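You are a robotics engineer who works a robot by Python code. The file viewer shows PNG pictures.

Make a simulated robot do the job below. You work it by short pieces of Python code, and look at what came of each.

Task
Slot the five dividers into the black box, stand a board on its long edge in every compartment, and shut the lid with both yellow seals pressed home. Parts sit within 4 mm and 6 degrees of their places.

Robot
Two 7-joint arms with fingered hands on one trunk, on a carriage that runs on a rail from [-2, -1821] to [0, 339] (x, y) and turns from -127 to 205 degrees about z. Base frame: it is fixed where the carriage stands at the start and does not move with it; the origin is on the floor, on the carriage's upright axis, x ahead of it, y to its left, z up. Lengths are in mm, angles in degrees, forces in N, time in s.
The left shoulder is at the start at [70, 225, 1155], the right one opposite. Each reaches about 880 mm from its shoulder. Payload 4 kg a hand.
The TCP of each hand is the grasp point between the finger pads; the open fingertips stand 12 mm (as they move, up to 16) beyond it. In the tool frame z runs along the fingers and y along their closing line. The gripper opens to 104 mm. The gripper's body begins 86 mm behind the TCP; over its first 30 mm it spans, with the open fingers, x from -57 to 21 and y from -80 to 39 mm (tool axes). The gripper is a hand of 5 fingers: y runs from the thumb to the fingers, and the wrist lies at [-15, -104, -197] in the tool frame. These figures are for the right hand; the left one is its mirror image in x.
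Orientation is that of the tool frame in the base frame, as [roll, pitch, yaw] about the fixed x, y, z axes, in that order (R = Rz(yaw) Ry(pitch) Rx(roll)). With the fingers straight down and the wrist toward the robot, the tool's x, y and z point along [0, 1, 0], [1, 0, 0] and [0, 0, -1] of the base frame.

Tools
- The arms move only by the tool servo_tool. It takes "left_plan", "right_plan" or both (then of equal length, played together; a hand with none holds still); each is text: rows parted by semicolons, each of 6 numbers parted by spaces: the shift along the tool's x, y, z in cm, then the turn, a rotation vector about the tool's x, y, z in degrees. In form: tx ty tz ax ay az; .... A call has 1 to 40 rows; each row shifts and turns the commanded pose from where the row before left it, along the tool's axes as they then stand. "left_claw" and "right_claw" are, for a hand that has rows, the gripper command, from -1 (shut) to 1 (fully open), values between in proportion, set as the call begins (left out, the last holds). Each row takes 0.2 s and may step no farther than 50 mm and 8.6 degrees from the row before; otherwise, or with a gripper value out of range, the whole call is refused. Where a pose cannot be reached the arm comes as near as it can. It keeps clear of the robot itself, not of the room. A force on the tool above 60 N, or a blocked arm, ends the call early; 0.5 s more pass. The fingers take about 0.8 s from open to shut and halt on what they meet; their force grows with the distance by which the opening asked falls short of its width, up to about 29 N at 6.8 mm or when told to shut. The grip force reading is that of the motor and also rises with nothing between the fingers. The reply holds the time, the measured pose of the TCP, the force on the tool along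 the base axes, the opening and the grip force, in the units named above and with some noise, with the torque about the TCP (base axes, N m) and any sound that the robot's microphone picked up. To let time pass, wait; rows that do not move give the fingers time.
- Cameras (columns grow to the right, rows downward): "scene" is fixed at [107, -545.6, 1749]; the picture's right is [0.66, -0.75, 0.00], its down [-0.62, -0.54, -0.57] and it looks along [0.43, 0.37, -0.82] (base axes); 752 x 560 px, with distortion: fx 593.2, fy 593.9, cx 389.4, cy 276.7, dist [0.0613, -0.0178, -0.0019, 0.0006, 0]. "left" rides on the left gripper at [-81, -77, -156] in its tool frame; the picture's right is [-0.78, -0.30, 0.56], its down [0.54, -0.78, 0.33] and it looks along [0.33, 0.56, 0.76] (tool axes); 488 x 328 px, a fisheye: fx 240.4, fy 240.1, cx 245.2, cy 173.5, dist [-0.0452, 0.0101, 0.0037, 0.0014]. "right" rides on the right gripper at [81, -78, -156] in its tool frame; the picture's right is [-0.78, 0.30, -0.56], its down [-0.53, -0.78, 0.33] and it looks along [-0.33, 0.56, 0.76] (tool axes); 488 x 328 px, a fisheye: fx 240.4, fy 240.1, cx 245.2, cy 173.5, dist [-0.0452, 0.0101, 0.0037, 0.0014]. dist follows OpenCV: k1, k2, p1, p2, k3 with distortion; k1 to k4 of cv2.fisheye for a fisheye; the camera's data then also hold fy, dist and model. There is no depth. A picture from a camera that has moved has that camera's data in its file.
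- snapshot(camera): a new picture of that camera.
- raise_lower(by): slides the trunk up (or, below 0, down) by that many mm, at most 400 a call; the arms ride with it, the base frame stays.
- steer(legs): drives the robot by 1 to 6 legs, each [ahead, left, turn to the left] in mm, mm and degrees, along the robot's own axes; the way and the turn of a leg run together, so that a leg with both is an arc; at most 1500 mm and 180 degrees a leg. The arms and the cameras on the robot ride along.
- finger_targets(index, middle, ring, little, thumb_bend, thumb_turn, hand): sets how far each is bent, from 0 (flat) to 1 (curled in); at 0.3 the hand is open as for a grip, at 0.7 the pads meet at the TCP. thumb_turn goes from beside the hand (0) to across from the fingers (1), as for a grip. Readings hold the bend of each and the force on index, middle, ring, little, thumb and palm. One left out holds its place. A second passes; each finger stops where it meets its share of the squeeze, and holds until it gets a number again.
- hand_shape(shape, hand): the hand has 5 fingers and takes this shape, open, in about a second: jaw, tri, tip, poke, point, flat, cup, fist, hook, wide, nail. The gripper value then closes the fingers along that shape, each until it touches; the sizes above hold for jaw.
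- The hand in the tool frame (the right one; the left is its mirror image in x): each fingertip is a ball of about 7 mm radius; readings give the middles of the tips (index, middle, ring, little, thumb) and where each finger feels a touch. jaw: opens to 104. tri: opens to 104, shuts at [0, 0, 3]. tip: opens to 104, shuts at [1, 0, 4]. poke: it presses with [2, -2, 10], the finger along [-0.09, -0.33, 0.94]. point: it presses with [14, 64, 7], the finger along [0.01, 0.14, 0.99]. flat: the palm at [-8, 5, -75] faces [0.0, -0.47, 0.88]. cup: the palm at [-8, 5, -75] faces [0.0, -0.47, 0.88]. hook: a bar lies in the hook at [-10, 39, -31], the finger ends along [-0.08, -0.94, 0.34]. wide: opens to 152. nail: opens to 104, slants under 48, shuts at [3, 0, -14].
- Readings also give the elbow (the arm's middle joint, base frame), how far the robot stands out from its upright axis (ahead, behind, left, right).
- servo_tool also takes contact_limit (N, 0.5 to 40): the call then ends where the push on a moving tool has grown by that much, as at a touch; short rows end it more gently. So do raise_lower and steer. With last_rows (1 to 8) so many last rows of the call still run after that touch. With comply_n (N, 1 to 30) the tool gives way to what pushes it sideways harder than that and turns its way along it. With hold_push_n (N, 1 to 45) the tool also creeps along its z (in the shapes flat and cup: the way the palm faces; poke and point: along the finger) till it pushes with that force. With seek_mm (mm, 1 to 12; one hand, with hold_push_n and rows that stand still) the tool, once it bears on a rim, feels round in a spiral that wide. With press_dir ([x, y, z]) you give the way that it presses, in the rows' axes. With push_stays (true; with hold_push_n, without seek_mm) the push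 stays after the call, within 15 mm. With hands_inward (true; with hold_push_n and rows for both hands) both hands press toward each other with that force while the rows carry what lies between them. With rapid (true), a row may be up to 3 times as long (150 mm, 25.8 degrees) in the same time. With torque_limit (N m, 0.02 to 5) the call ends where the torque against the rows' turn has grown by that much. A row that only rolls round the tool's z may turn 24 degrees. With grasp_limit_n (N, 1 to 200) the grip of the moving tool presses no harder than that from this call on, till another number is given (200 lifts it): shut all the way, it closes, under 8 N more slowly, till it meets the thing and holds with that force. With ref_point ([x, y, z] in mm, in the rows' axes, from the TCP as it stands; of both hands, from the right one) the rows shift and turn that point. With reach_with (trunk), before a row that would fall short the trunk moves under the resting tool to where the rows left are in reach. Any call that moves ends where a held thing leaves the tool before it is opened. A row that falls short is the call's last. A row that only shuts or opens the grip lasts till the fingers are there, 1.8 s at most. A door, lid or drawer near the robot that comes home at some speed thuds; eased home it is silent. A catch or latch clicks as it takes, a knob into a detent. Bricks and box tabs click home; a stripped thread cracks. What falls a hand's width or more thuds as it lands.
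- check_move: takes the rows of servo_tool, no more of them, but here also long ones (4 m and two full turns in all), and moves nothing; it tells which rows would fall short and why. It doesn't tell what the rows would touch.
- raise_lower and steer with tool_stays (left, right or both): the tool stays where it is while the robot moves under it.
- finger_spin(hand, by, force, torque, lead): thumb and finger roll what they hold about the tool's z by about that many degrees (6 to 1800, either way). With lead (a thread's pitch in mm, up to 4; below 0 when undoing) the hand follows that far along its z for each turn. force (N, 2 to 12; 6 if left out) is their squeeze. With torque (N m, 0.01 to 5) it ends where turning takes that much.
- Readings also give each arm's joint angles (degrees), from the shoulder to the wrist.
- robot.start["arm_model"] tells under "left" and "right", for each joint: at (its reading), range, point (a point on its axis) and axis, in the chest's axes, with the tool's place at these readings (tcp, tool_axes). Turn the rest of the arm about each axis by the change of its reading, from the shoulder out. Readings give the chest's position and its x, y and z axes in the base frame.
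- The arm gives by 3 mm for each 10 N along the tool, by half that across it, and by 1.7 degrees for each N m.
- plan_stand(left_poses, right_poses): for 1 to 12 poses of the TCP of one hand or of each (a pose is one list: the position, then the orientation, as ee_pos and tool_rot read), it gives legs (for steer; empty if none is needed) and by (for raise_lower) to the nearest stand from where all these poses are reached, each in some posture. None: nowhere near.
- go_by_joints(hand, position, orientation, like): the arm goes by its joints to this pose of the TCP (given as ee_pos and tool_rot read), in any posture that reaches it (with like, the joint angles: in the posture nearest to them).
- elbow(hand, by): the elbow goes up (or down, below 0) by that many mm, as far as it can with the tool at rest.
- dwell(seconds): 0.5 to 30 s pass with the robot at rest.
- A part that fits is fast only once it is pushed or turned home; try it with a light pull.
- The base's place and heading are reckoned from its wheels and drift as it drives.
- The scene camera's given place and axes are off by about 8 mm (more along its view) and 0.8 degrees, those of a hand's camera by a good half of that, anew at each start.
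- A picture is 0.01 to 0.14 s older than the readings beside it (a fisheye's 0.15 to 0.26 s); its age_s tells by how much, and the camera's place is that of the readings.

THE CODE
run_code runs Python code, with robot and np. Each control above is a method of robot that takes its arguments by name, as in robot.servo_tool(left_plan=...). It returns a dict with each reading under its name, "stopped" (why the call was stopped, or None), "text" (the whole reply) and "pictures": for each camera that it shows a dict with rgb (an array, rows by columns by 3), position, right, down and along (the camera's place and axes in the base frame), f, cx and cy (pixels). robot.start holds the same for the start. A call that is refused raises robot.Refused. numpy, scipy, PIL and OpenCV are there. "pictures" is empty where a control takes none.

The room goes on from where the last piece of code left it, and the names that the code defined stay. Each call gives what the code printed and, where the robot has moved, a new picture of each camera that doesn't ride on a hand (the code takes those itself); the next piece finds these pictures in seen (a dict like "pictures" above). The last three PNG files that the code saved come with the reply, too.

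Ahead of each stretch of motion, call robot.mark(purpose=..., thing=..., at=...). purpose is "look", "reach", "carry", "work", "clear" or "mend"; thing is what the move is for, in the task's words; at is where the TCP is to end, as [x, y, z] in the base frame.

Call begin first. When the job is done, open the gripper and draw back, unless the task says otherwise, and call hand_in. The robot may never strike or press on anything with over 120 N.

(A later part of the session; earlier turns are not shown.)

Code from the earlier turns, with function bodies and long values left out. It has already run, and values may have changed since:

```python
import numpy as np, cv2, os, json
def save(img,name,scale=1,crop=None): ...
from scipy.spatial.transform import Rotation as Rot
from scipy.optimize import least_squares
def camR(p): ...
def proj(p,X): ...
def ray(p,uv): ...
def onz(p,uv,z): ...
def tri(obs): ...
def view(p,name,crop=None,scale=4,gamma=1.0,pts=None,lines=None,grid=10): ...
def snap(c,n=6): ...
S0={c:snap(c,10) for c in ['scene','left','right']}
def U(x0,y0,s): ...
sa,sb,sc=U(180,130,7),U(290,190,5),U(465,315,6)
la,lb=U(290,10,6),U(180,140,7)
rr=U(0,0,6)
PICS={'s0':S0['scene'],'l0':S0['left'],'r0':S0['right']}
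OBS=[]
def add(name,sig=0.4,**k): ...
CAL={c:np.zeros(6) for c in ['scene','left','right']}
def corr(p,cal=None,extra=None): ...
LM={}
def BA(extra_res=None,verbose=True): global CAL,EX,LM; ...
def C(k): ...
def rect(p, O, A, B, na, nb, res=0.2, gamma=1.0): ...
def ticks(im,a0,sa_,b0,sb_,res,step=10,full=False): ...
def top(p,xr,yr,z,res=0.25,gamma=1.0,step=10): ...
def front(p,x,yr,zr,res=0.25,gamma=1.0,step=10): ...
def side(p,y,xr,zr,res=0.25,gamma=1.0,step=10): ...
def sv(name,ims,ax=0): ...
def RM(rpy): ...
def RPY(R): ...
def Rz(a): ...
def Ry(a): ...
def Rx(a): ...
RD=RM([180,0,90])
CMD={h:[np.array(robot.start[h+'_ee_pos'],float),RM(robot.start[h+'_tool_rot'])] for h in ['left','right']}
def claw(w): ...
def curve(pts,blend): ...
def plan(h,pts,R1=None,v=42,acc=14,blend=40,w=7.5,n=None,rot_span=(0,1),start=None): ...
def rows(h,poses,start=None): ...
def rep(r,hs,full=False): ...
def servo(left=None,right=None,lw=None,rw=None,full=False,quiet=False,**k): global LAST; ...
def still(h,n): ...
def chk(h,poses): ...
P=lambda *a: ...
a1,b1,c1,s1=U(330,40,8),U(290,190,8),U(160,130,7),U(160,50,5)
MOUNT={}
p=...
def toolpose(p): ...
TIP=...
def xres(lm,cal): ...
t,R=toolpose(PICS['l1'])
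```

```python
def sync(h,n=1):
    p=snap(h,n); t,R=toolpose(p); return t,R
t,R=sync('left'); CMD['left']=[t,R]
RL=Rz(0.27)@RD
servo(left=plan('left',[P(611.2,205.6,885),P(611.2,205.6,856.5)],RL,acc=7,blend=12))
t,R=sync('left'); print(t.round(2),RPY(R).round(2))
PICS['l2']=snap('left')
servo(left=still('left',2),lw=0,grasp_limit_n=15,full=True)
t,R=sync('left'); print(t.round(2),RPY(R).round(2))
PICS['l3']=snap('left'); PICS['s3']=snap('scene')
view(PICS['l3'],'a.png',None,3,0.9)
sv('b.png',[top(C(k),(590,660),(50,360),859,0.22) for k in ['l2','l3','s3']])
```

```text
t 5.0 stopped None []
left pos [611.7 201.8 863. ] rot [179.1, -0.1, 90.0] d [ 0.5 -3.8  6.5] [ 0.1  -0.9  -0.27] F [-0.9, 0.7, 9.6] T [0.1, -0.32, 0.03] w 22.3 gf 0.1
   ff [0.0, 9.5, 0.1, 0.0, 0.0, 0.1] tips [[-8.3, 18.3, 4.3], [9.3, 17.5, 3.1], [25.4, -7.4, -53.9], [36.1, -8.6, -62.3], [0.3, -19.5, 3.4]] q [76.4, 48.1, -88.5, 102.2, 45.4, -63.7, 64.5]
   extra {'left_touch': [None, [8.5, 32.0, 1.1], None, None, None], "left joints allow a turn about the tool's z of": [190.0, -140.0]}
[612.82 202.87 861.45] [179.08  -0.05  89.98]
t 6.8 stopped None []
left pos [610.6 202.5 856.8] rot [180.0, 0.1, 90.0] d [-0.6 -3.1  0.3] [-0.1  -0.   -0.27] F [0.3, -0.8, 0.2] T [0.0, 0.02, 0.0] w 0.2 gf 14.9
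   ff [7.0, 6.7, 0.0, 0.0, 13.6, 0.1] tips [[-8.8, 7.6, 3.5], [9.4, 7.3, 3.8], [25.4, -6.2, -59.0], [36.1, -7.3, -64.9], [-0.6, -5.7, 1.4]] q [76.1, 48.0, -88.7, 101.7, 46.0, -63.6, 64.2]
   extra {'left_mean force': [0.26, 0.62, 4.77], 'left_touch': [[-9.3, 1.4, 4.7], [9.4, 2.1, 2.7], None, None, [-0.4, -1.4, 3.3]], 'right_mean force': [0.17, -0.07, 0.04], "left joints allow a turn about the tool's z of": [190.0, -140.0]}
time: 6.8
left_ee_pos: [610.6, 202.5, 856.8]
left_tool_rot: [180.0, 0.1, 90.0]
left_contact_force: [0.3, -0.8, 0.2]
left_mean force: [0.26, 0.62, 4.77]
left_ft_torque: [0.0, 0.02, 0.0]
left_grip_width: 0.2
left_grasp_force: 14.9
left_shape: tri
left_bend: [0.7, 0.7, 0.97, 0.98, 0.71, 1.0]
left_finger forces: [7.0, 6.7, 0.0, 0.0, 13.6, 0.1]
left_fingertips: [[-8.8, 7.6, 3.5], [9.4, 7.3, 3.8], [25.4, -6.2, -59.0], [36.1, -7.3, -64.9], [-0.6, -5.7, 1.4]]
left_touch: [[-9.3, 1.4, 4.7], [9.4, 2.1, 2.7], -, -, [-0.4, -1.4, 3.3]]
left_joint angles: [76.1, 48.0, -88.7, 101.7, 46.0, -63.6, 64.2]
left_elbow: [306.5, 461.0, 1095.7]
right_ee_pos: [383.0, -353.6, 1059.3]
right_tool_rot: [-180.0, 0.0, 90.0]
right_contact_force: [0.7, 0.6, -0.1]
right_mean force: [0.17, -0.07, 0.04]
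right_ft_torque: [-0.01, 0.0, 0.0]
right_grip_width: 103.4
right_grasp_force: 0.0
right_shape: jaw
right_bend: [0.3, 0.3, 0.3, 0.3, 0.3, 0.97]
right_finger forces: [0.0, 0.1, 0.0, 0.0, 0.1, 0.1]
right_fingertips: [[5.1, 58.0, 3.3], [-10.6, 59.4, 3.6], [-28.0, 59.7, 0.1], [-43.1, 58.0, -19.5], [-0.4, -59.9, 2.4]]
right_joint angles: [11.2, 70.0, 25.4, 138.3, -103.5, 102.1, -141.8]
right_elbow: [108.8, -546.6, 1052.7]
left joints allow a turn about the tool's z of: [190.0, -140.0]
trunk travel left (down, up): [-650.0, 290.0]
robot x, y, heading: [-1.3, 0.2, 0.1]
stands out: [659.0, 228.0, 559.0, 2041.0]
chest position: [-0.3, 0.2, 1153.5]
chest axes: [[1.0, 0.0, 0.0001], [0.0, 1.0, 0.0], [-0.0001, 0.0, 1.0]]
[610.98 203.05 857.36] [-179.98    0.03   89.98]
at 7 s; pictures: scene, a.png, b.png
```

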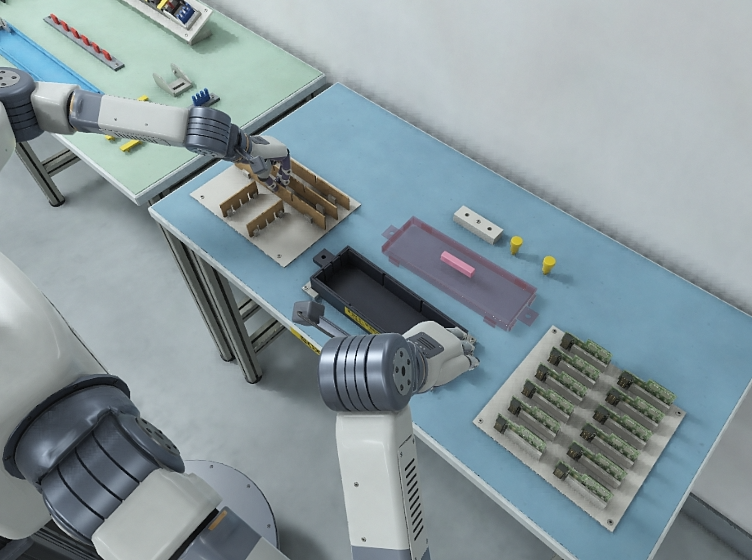

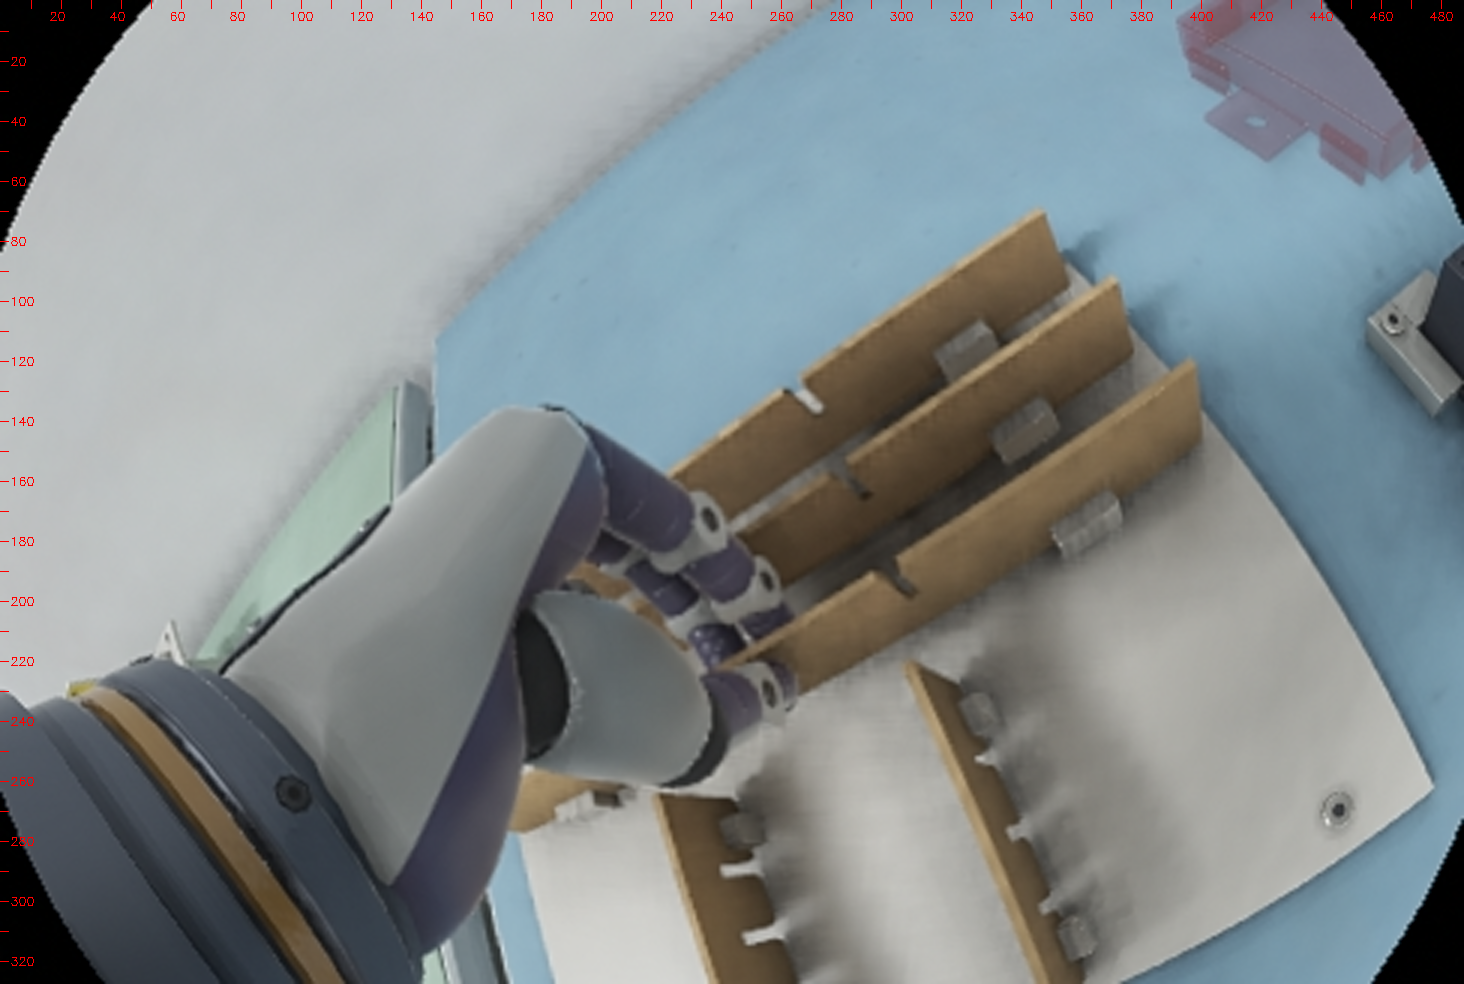

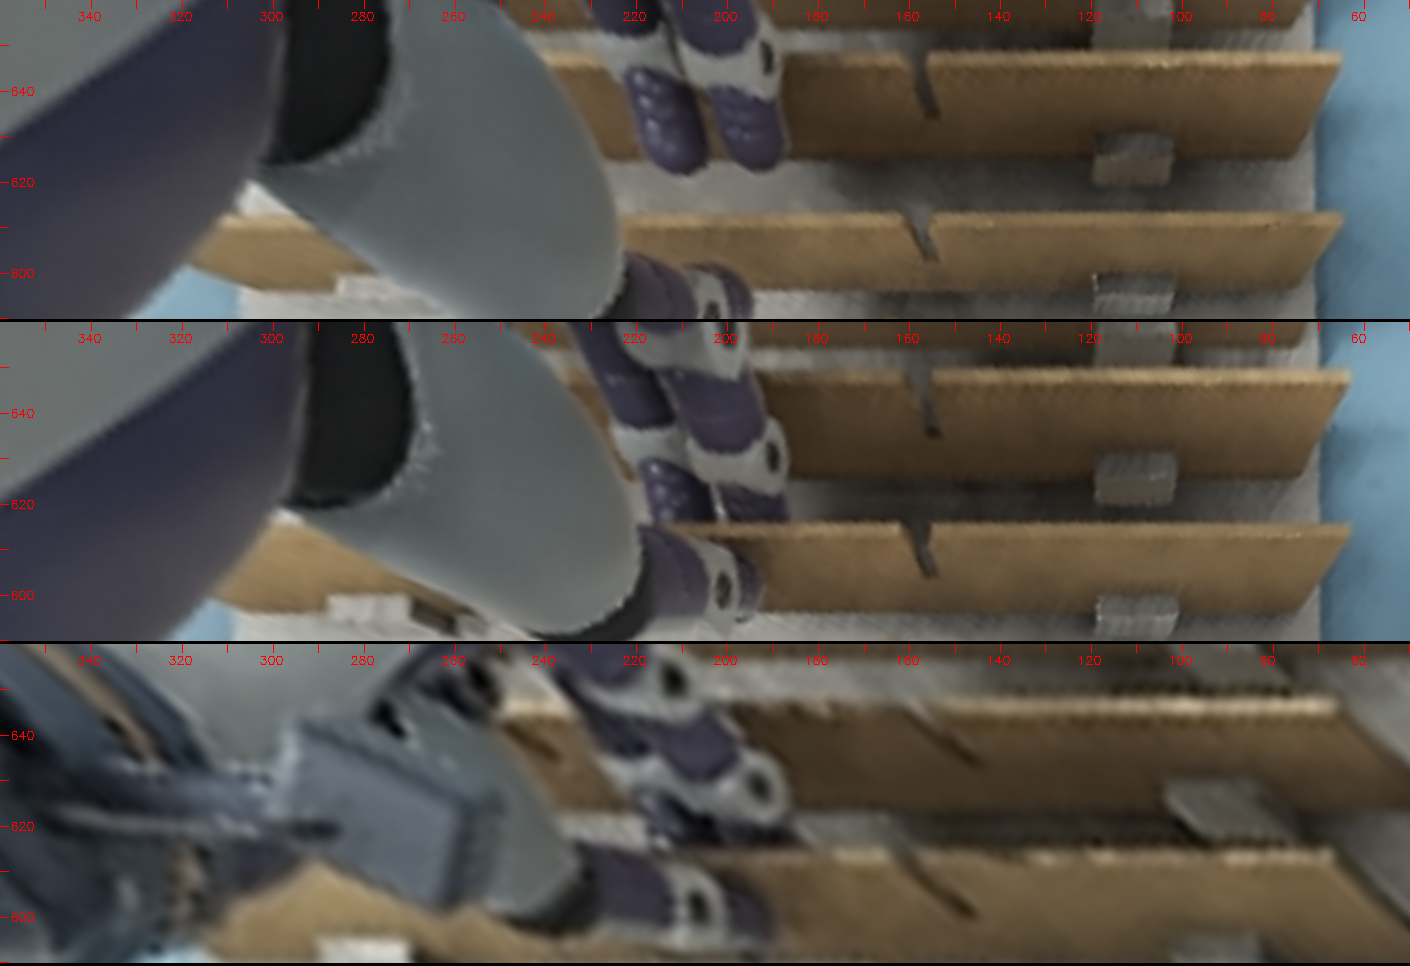

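```python
robot.mark(purpose='carry',thing='first long divider',at=[517,-162,860])
ps=plan('left',[P(611.2,205.6,920),P(517.2,-161.6,920),P(517.2,-161.6,906)],RL,v=38,acc=9,blend=[22,12])
print(len(ps),[p[0].round(0).tolist() for p in ps])
servo(left=ps+still('left',0))
t,R=sync('left'); print(t.round(2),RPY(R).round(2))
PICS['l4']=snap('left'); PICS['s4']=snap('scene'); PICS['r4']=snap('right')
view(PICS['l4'],'a.png',None,3,0.7)
view(PICS['r4'],'b.png',(0,0,260,220),6,0.7)
view(PICS['s4'],'c.png',(280,190,500,370),6,0.7)
```

```text
16 [[611.0, 206.0, 861.0], [611.0, 206.0, 874.0], [611.0, 206.0, 897.0], [607.0, 190.0, 920.0], [598.0, 154.0, 920.0], [589.0, 117.0, 920.0], [579.0, 81.0, 920.0], [570.0, 44.0, 920.0], [561.0, 8.0, 920.0], [551.0, -29.0, 920.0], [542.0, -65.0, 920.0], [533.0, -102.0, 920.0], [525.0, -132.0, 920.0], [519.0, -153.0, 920.0], [517.0, -161.0, 910.0], [517.0, -162.0, 906.0]]
t 10.4 stopped None []
left pos [ 516.2 -163.   906. ] rot [-179.9, 0.0, 90.1] d [-1.  -1.4  0. ] [-0.    0.1  -0.17] F [-0.3, 0.2, -0.6] T [-0.01, 0.0, -0.02] w 0.0 gf 14.5
   ff [7.1, 6.7, 0.0, 0.0, 13.7, 0.1] tips [[-7.9, 6.4, 3.9], [9.4, 7.3, 3.8], [25.0, -5.7, -64.4], [37.4, -5.9, -70.5], [-0.4, -6.2, 2.9]] q [81.7, -5.7, -90.0, 86.4, 44.7, -91.5, 91.6]
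   extra {'left_touch': [[-8.8, 2.0, 3.4], [9.1, 2.5, 3.2], None, None, [0.1, -1.7, 2.8]], "left joints allow a turn about the tool's z of": [150.0, -40.0]}
[ 515.42 -162.99  904.76] [179.98  -0.    90.02]
at 10 s; pictures: scene, a.png, b.png, c.png
```

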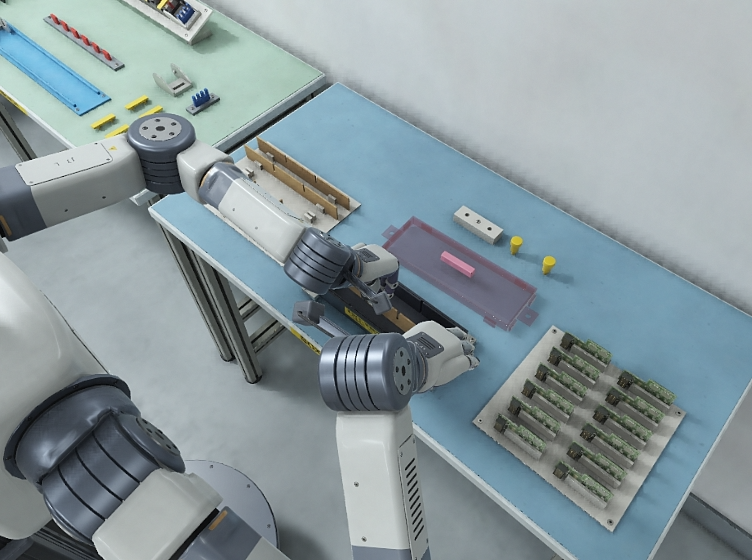

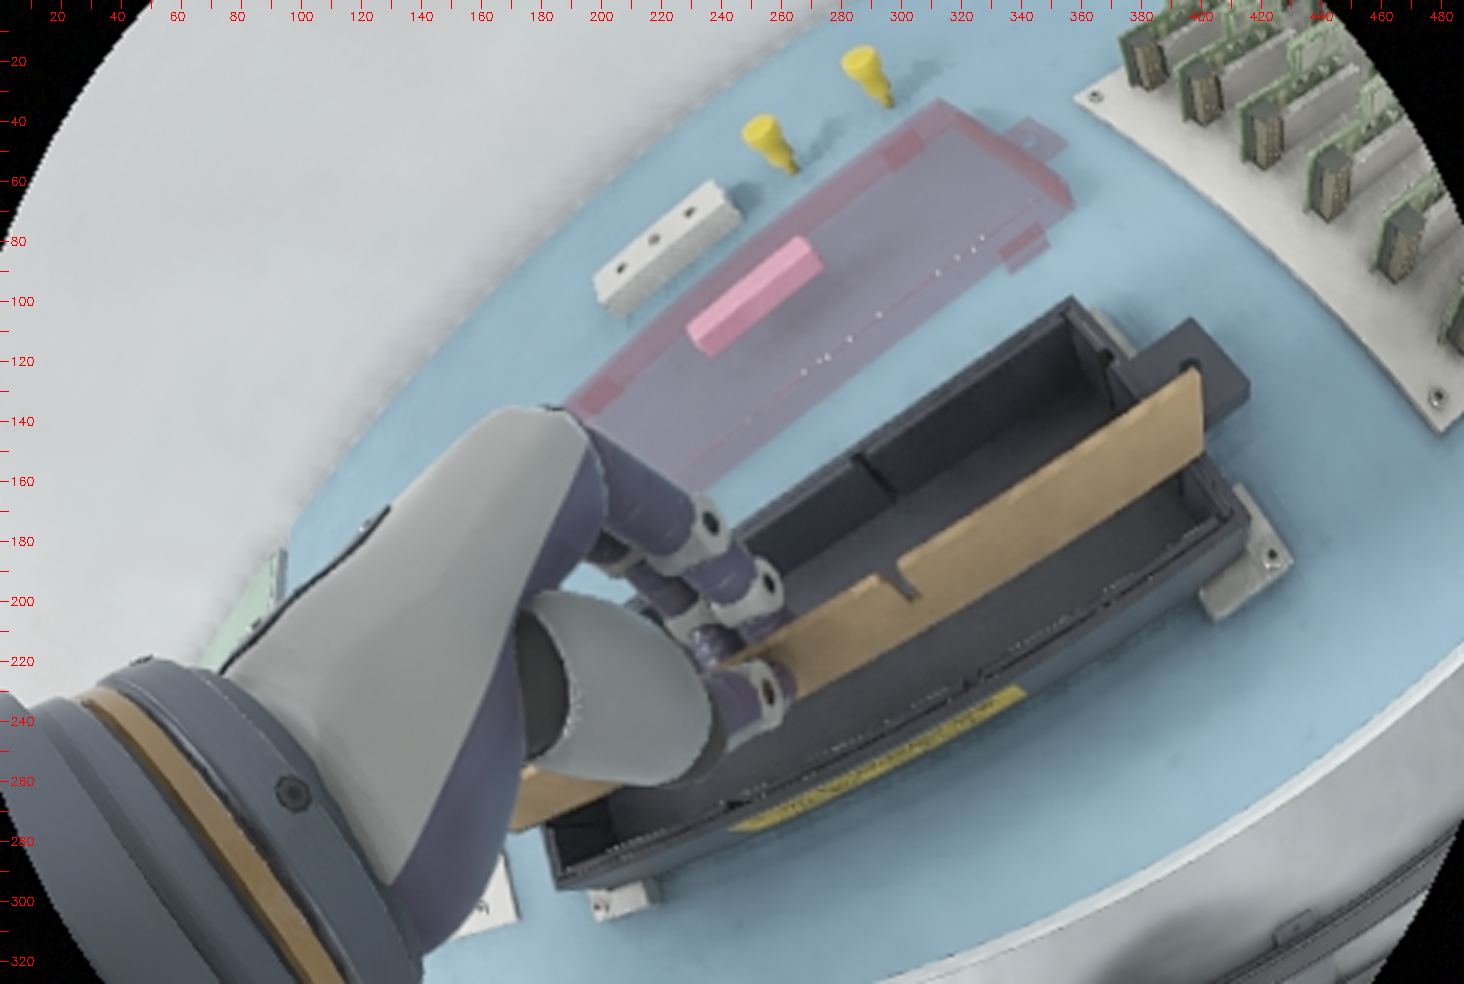

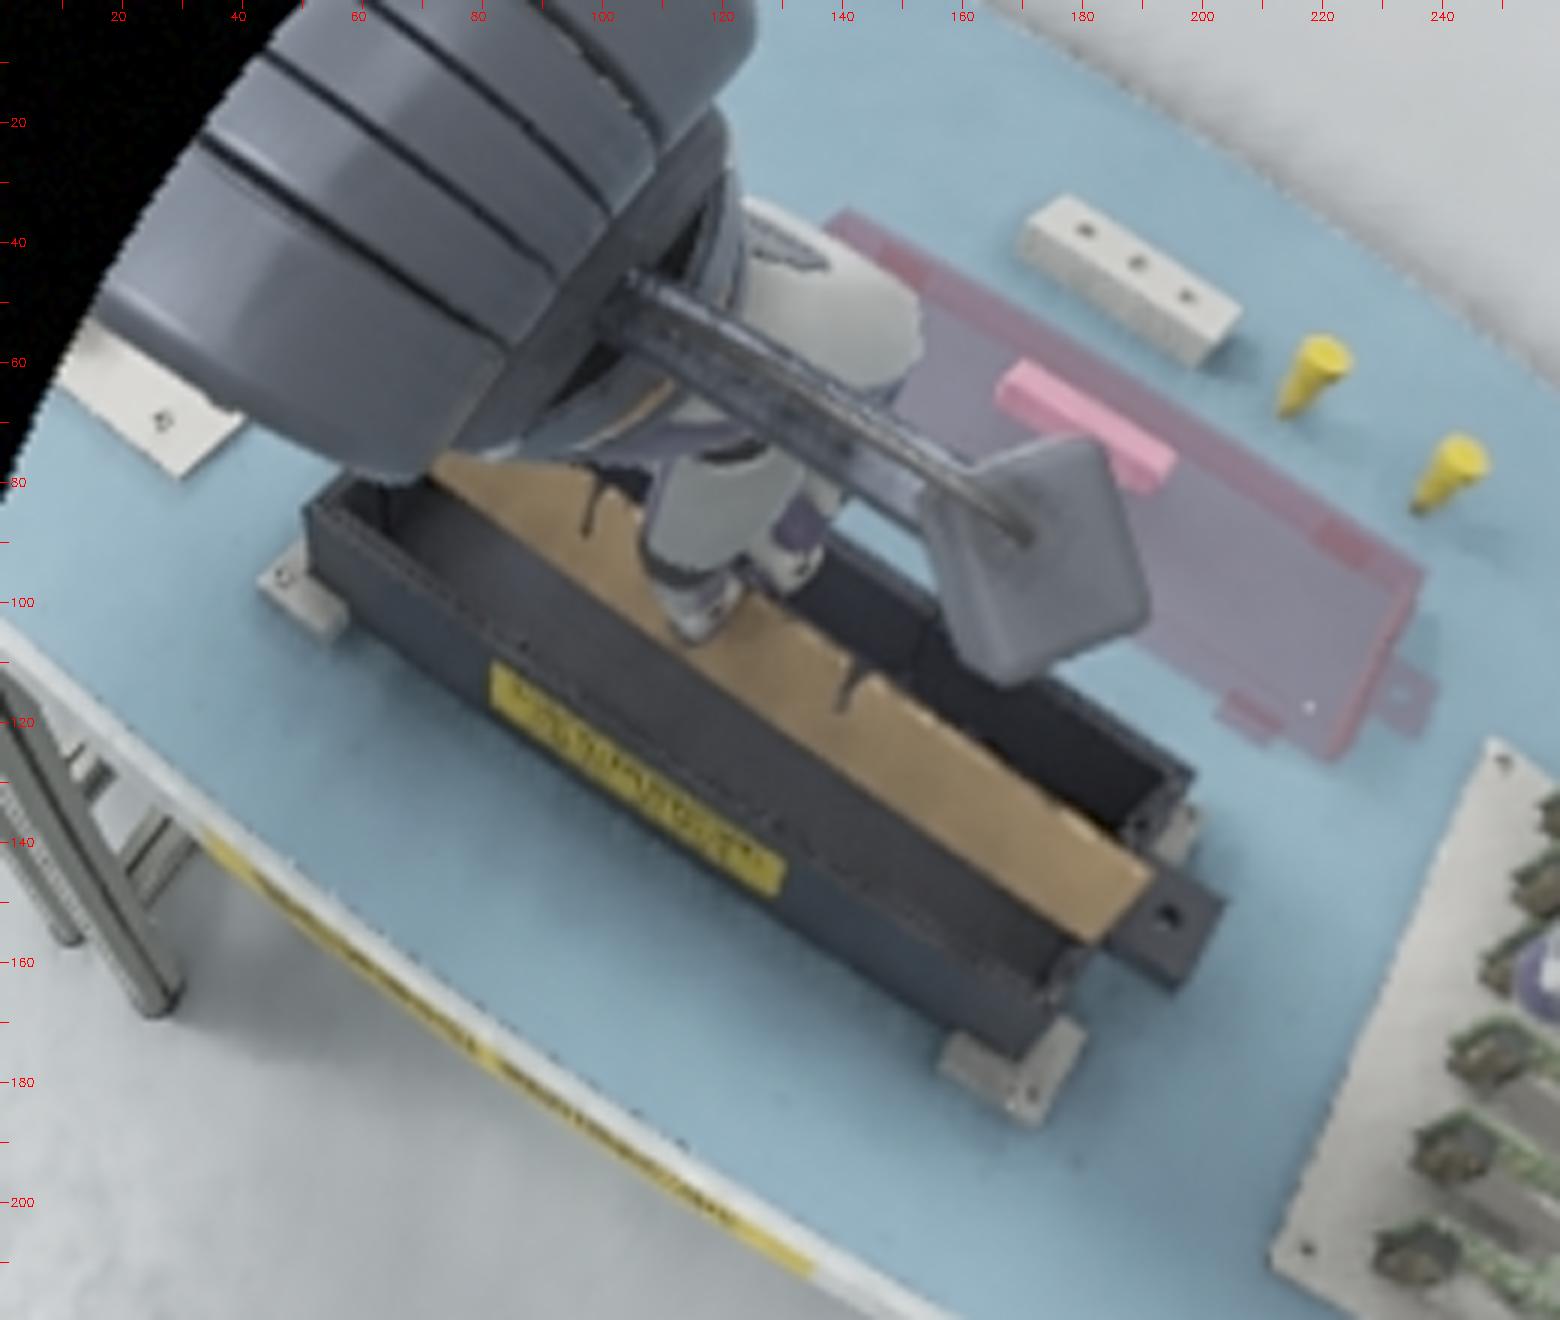

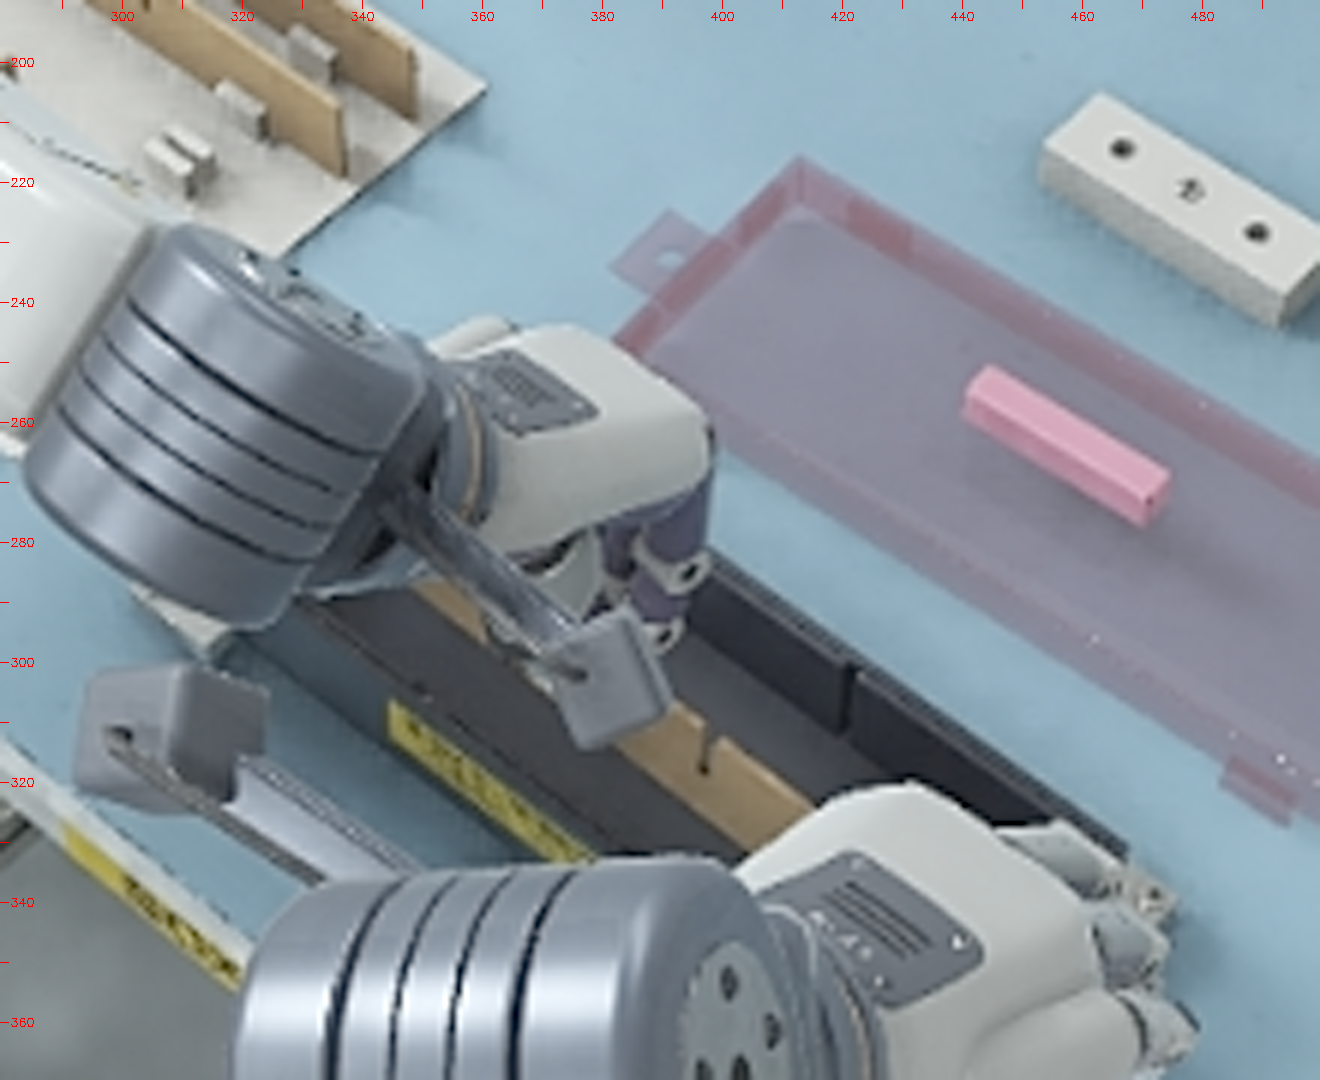

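```python
view(PICS['l4'],'a.png',(330,85,488,215),9,0.55)
view(PICS['l4'],'b.png',(150,215,290,320),10,0.55)
view(PICS['l4'],'c.png',(185,5,385,125),7,0.9)
```

```text
at 10 s; pictures: a.png, b.png, c.png
```

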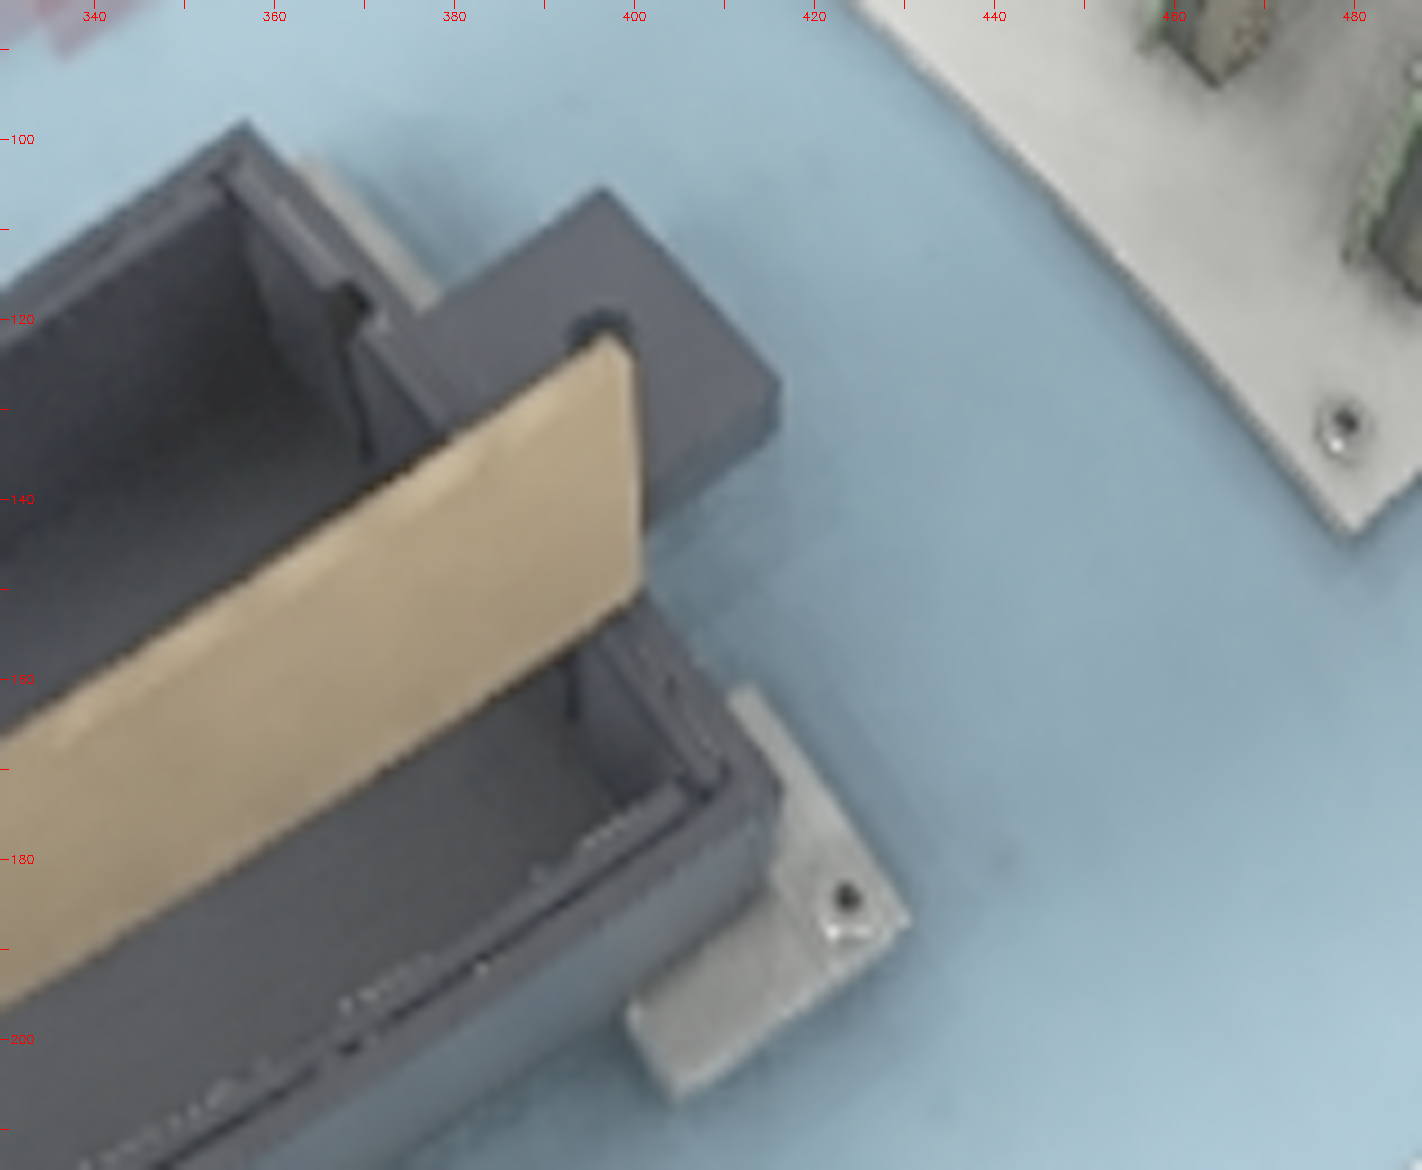

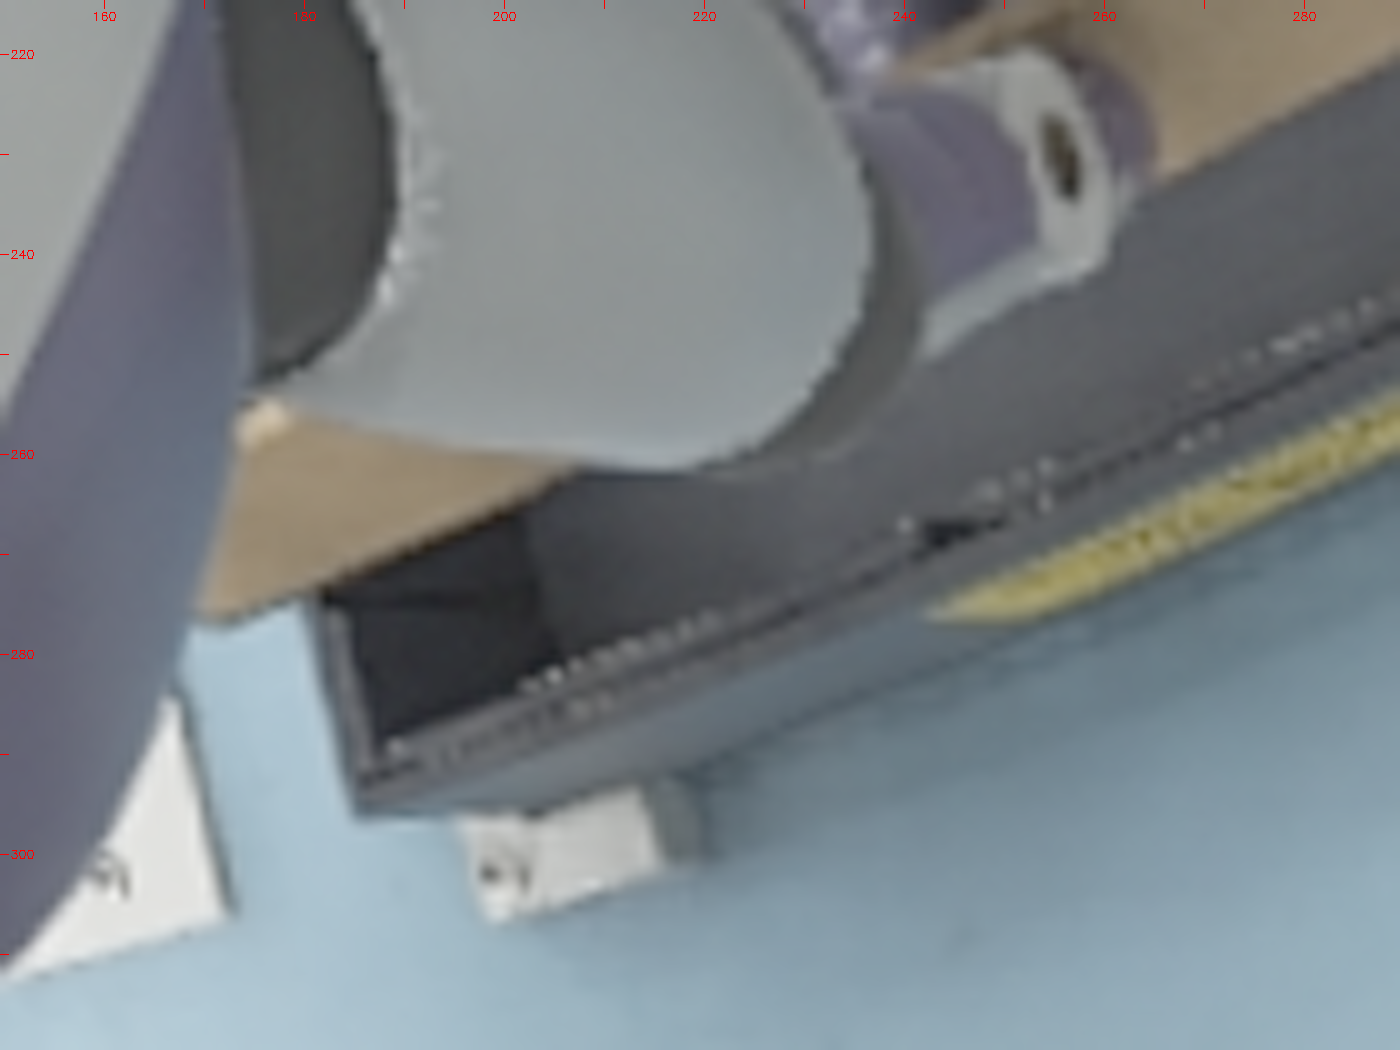

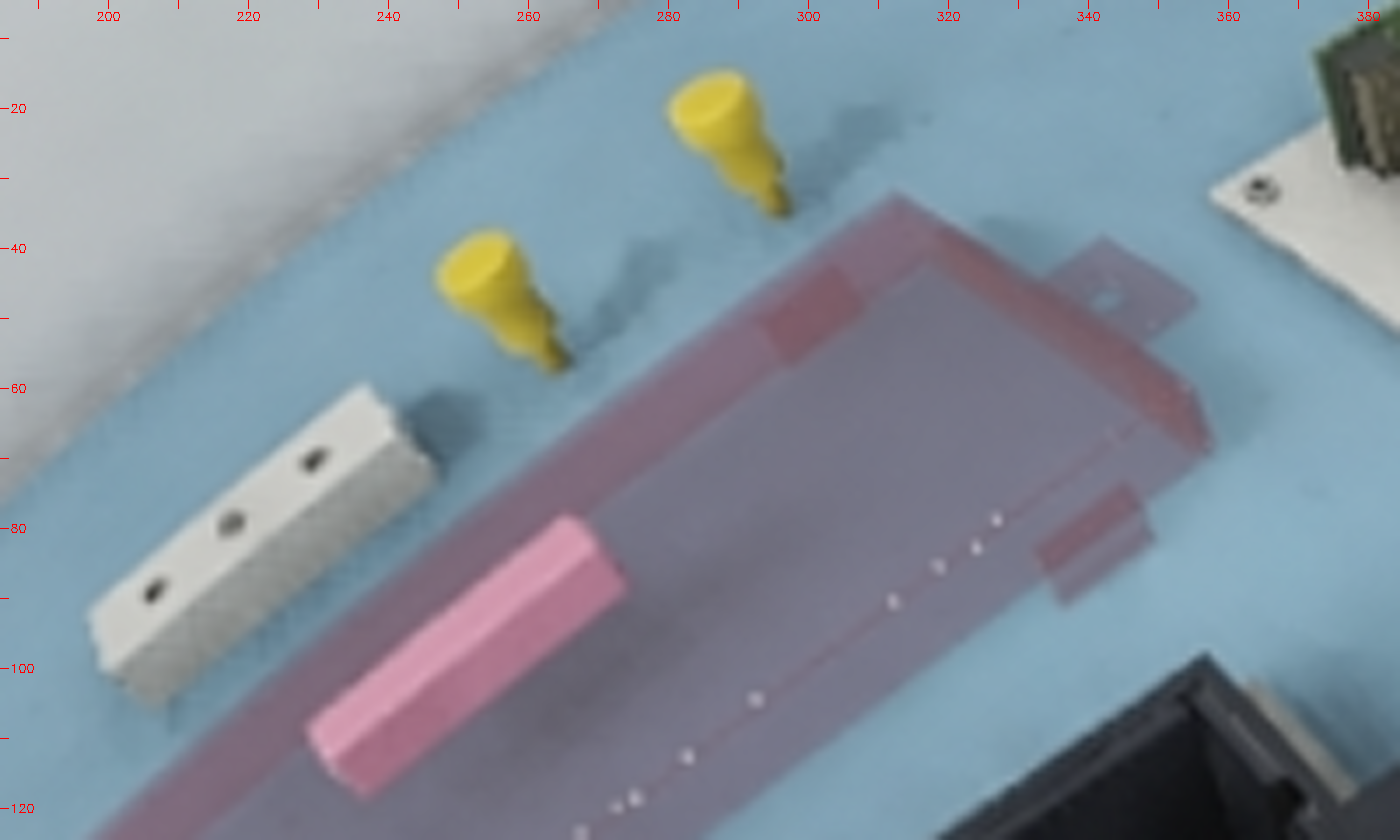

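```python
a4,b4,c4=U(330,85,9),U(150,215,10),U(185,5,7)
add('bNL',.3,l4=a4(1347,421)); add('bcNL',.5,l4=a4(1352,531)); add('kNR',.3,l4=a4(848,897)); add('boxFR',.4,l4=a4(246,117))
add('kNL',.4,l4=b4(490,874)); add('dcNR',.6,l4=b4(232,920))
add('h1',.4,l4=c4(154,591)); add('hm',.4,l4=c4(231,523)); add('h2',.4,l4=c4(314,460)); add('bFL',.4,l4=c4(1263,188)); add('bcFL',.6,l4=c4(1209,194))
add('seal1',.6,l4=c4(476,261)); add('seal2',.6,l4=c4(708,98)); add('lidR',.6,l4=c4(1106,297))
add('boxNR',.7,l4=a4(786,790),l0=la(1139,719)); add('boxNL',.7,l4=b4(356,817),r0=rr(304,512),s0=sb(101,441))
add('earRc',.5,l4=a4(604,183),l0=la(1048,519),r0=rr(1227,903))
def blob(p,X,rad=4,s=1.0):
    uv=proj(p,X)[0]; g=p['rgb'].astype(np.float32).mean(2)
    x0,y0=int(round(uv[0]))-12,int(round(uv[1]))-12
    if x0<-6 or y0<-6 or x0+19>g.shape[1] or y0+19>g.shape[0]: return None
    g=np.pad(g,20,mode='edge')[y0+20:y0+45,x0+20:x0+45]; g=cv2.resize(g,None,fx=8,fy=8,interpolation=cv2.INTER_CUBIC)
    d=cv2.GaussianBlur(g,(0,0),8*s*0.8)
    yy,xx=np.mgrid[:200,:200]; uu=x0+(xx+.5)/8-.5; vv=y0+(yy+.5)/8-.5
    d[np.hypot(uu-uv[0],vv-uv[1])>rad]=1e9; i=np.unravel_index(d.argmin(),d.shape)
    return np.array([uu[i],vv[i]])
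l3f=U(0,0,3)
for k in ['l2','l3']:
    for n in ['dNR','kFL']:
        uv=blob(corr(PICS[k]),LM[n]); print(k,n,uv,proj(corr(PICS[k]),LM[n])[0])
        OBS.append((k,n,uv,.3))
add('lidL',.6,l3=l3f(1257,122)); add('L3tr',.6,l3=l3f(1044,210)); add('L2tr',.6,l3=l3f(1115,277)); add('dcNR',.6,l3=l3f(1434,787)); add('S2tf',.8,l3=l3f(910,663))
import inspect
EXS=np.array([1.2,1.2,1.2,.08,.08,.08])
def BA(extra_res=None,verbose=True):
    global CAL,LM,EX
    names=sorted({o[1] for o in OBS}); names=[n for n in names if sum(o[1]==n for o in OBS)>1]
    pn=[k for k in PICS if PICS[k]['cam']!='scene' and any(o[0]==k for o in OBS)]
    for n in names:
        if n not in LM: LM[n]=tri([(corr(PICS[o[0]]),o[2]) for o in OBS if o[1]==n])[0]
    cams=['scene','left','right']
    x0=np.r_[np.concatenate([CAL[c] for c in cams]),np.concatenate([LM[n] for n in names]),np.concatenate([EX.get(k,np.zeros(6)) for k in pn])]
    by={}
    for o in OBS:
        if o[1] in names: by.setdefault(o[0],[]).append(o)
    def un(x):
        cal={c:x[6*i:6*i+6] for i,c in enumerate(cams)}
        lm={n:x[18+3*i:21+3*i] for i,n in enumerate(names)}
        ex={k:x[18+3*len(names)+6*i:24+3*len(names)+6*i] for i,k in enumerate(pn)}
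        return cal,lm,ex
    def f(x):
        cal,lm,ex=un(x); res=[]
        for k,os_ in by.items():
            q=corr(PICS[k],cal,ex.get(k)); uv=proj(q,[lm[o[1]] for o in os_])
            res.append(((uv-np.array([o[2] for o in os_]))/np.array([o[3] for o in os_])[:,None]).ravel())
        res.append(cal['scene']/np.array([5,5,8,.5,.5,.5]))
        for c in ['left','right']: res.append(cal[c]/np.array([3,3,4,.3,.3,.3]))
        for k in pn: res.append(ex[k]/EXS)
        if extra_res: res.append(extra_res(lm,cal,ex))
        return np.concatenate(res)
    s=least_squares(f,x0,loss='soft_l1',f_scale=2)
    CAL,lm,ex=un(s.x); LM.update(lm); EX.update(ex)
    cov=np.linalg.inv(s.jac.T@s.jac); sd=np.sqrt(np.diag(cov))
    for i,c in enumerate(cams): print(c,CAL[c].round(2),sd[6*i:6*i+6].round(2))
    for k in pn: print(k,EX[k].round(2))
    for i,n in enumerate(names):
        e=[(o[0],)+tuple((proj(C(o[0]),LM[n])[0]-o[2]).round(1).tolist()) for o in OBS if o[1]==n]
        bad=[a for a in e if max(abs(a[1]),abs(a[2]))>0.65]
        if verbose or bad: print(n,LM[n].round(1),sd[18+3*i:21+3*i].round(1),bad)
    print('cost',s.cost,len(s.fun))
def tp(k,ex=None):
    p=PICS[k]; e=(EX if ex is None else ex).get(k,np.zeros(6)); t,R=toolpose(p); Q=Rot.from_rotvec(np.radians(e[3:])).as_matrix()
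    return p['position']+e[:3]+Q@(t-p['position']),Q@R
def xres(lm,cal,ex):
    res=[]
    for k,hk,tp_,uv,sg in TIP:
        t,R=tp(hk,ex); res+=list((proj(corr(PICS[k],cal,ex.get(k)),t+R@np.array(tp_))[0]-uv)/(sg*1.6))
    def same(ns,j,sg):
        v=np.array([lm[n][j] for n in ns]); return list((v-v.mean())/sg)
    res+=same(['bFL','bNL','dNL','dNR'],2,.5)+same(['bcFL','bcNL','dcFR','dcNL','dcNR'],2,.5)+same(['earL','earR','earRc'],2,.2)+same(['h1','h2'],2,.2)+same(['boxFL','boxFR','boxNL','boxNR'],2,.3)
    res+=same(['kNL','kNR','kFR','kFL'],2,.3)+same(['L1tr','L2tr','L3tr','S2tf','S2tn','L1tl'],2,.4)+same(['seal1','seal2'],2,.2)+same(['lidL','lidR'],2,.3)
    return np.array(res)
BA(xres)
for k in ['l0','l1','l2','l3','l4']: t,R=tp(k); print(k,t.round(1),RPY(R).round(2),PICS[k]['ee'],toolpose(PICS[k])[0].round(1))
```

```text
l2 dNR [444.5625 271.5625] [443.29819317 273.06787534]
l2 kFL [463.0625 111.4375] [462.59049972 112.11779183]
l3 dNR [445.9375 269.5625] [442.82730815 270.44383756]
l3 kFL [463.9375 105.9375] [461.65665001 108.00547669]
scene [ 2.07  1.37  0.66  0.94 -0.1  -0.28] [3.12 3.28 3.64 0.17 0.16 0.16]
left [-3.76 -2.23 -3.99  0.2  -0.01  0.04] [0.74 0.73 2.3  0.14 0.15 0.15]
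right [-1.43 -3.85  2.76 -0.32 -0.14  0.5 ] [2.05 2.09 2.29 0.2  0.18 0.16]
l0 [-0.04  0.2  -0.31  0.02  0.01  0.01]
r0 [ 0.48  0.38 -0.13  0.02  0.01 -0.03]
l1 [-0.31 -1.13  0.14 -0.02  0.01 -0.05]
l2 [-0.71  0.34  0.87 -0.    0.01 -0.01]
l3 [ 0.1   1.1  -1.43  0.01  0.    0.04]
l4 [ 0.44 -0.79  0.81 -0.02 -0.03  0.  ]
L1tl [609.8 342.  860.8] [1.8 2.3 2.2] []
L1tr [610.4  65.3 860.9] [1.6 1.3 2.2] []
L2tr [645.5  65.2 860.9] [1.6 1.3 2.2] []
L3tr [680.1  65.  860.7] [1.7 1.4 2.2] []
S2tf [587.7 163.4 860.8] [1.5 1.5 2.2] []
S2tn [495.4 163.4 860.7] [1.5 1.5 2.2] []
bFL [ 712.5 -410.7  823.9] [2.5 1.8 2.3] []
bNL [ 488.3 -411.3  824. ] [1.9 1.8 2.3] []
bcFL [ 722.4 -401.5  821.9] [2.6 1.9 2.3] []
bcNL [ 478.3 -402.3  821.9] [1.9 1.8 2.3] []
boxFL [590.5 -19.  860.8] [1.6 1.4 2.3] []
boxFR [ 590.5 -304.7  860.8] [2.  1.5 2.3] []
boxNL [488.8 -20.1 860.8] [1.6 1.8 2.3] []
boxNR [ 489.4 -304.6  860.8] [1.8 1.6 2.3] []
dNL [501.5 322.3 824. ] [1.7 2.2 2.3] []
dNR [501.7  85.3 824. ] [1.4 1.3 2.2] []
dcFR [710.3  59.7 821.9] [2.1 1.7 2.3] []
dcNL [489.1 349.4 821.9] [1.8 2.5 2.3] []
dcNR [489.6  58.1 821.8] [1.4 1.3 2.2] []
earL [539.2  -4.1 861.6] [1.6 1.4 2.4] []
earR [ 540.1 -319.3  861.6] [2.  1.6 2.4] []
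earRc [ 555.2 -332.4  861.6] [2.  1.6 2.4] []
h1 [ 820.3 -132.7  838.5] [2.5 1.5 2.5] []
h2 [ 820.5 -188.6  838.5] [2.6 1.5 2.5] []
hm [ 820.5 -160.9  839.2] [2.7 1.5 2.6] []
kFL [598.5 -10.9 830.8] [1.5 1.3 2.2] []
kFR [ 597.6 -312.9  830.7] [2.  1.6 2.2] []
kNL [481.7 -11.3 830.7] [1.4 1.4 2.2] []
kNR [ 482.2 -312.4  830.7] [1.7 1.5 2.2] []
lidL [690.  -43.  827.6] [1.8 1.4 2.3] []
lidR [ 705.9 -358.8  827.6] [2.4 1.7 2.3] []
seal1 [ 813.1 -254.2  860.4] [2.8 1.6 2.5] []
seal2 [ 812.6 -327.   860.4] [2.9 1.7 2.5] []
cost 23.786160779367865 338
l0 [ 488.7   38.8 1077.9] [-179.94    0.03   90.06] [ 488.6   39.1 1077.1] [ 488.8   38.5 1078.2]
l1 [605.5 200.  901.3] [179.97   0.1   90.09] [605.5 199.9 902.1] [605.8 201.2 901.2]
l2 [612.1 203.2 862.3] [179.08  -0.04  89.97] [611.7 201.8 863. ] [612.8 202.9 861.5]
l3 [611.  204.2 855.9] [-179.98    0.02   90.02] [610.6 202.5 856.8] [611.  203.1 857.4]
l4 [ 515.9 -163.8  905.6] [179.95   0.02  90.03] [ 516.2 -163.   906. ] [ 515.4 -163.   904.8]
at 10 s; pictures: none, as the robot has not moved
```

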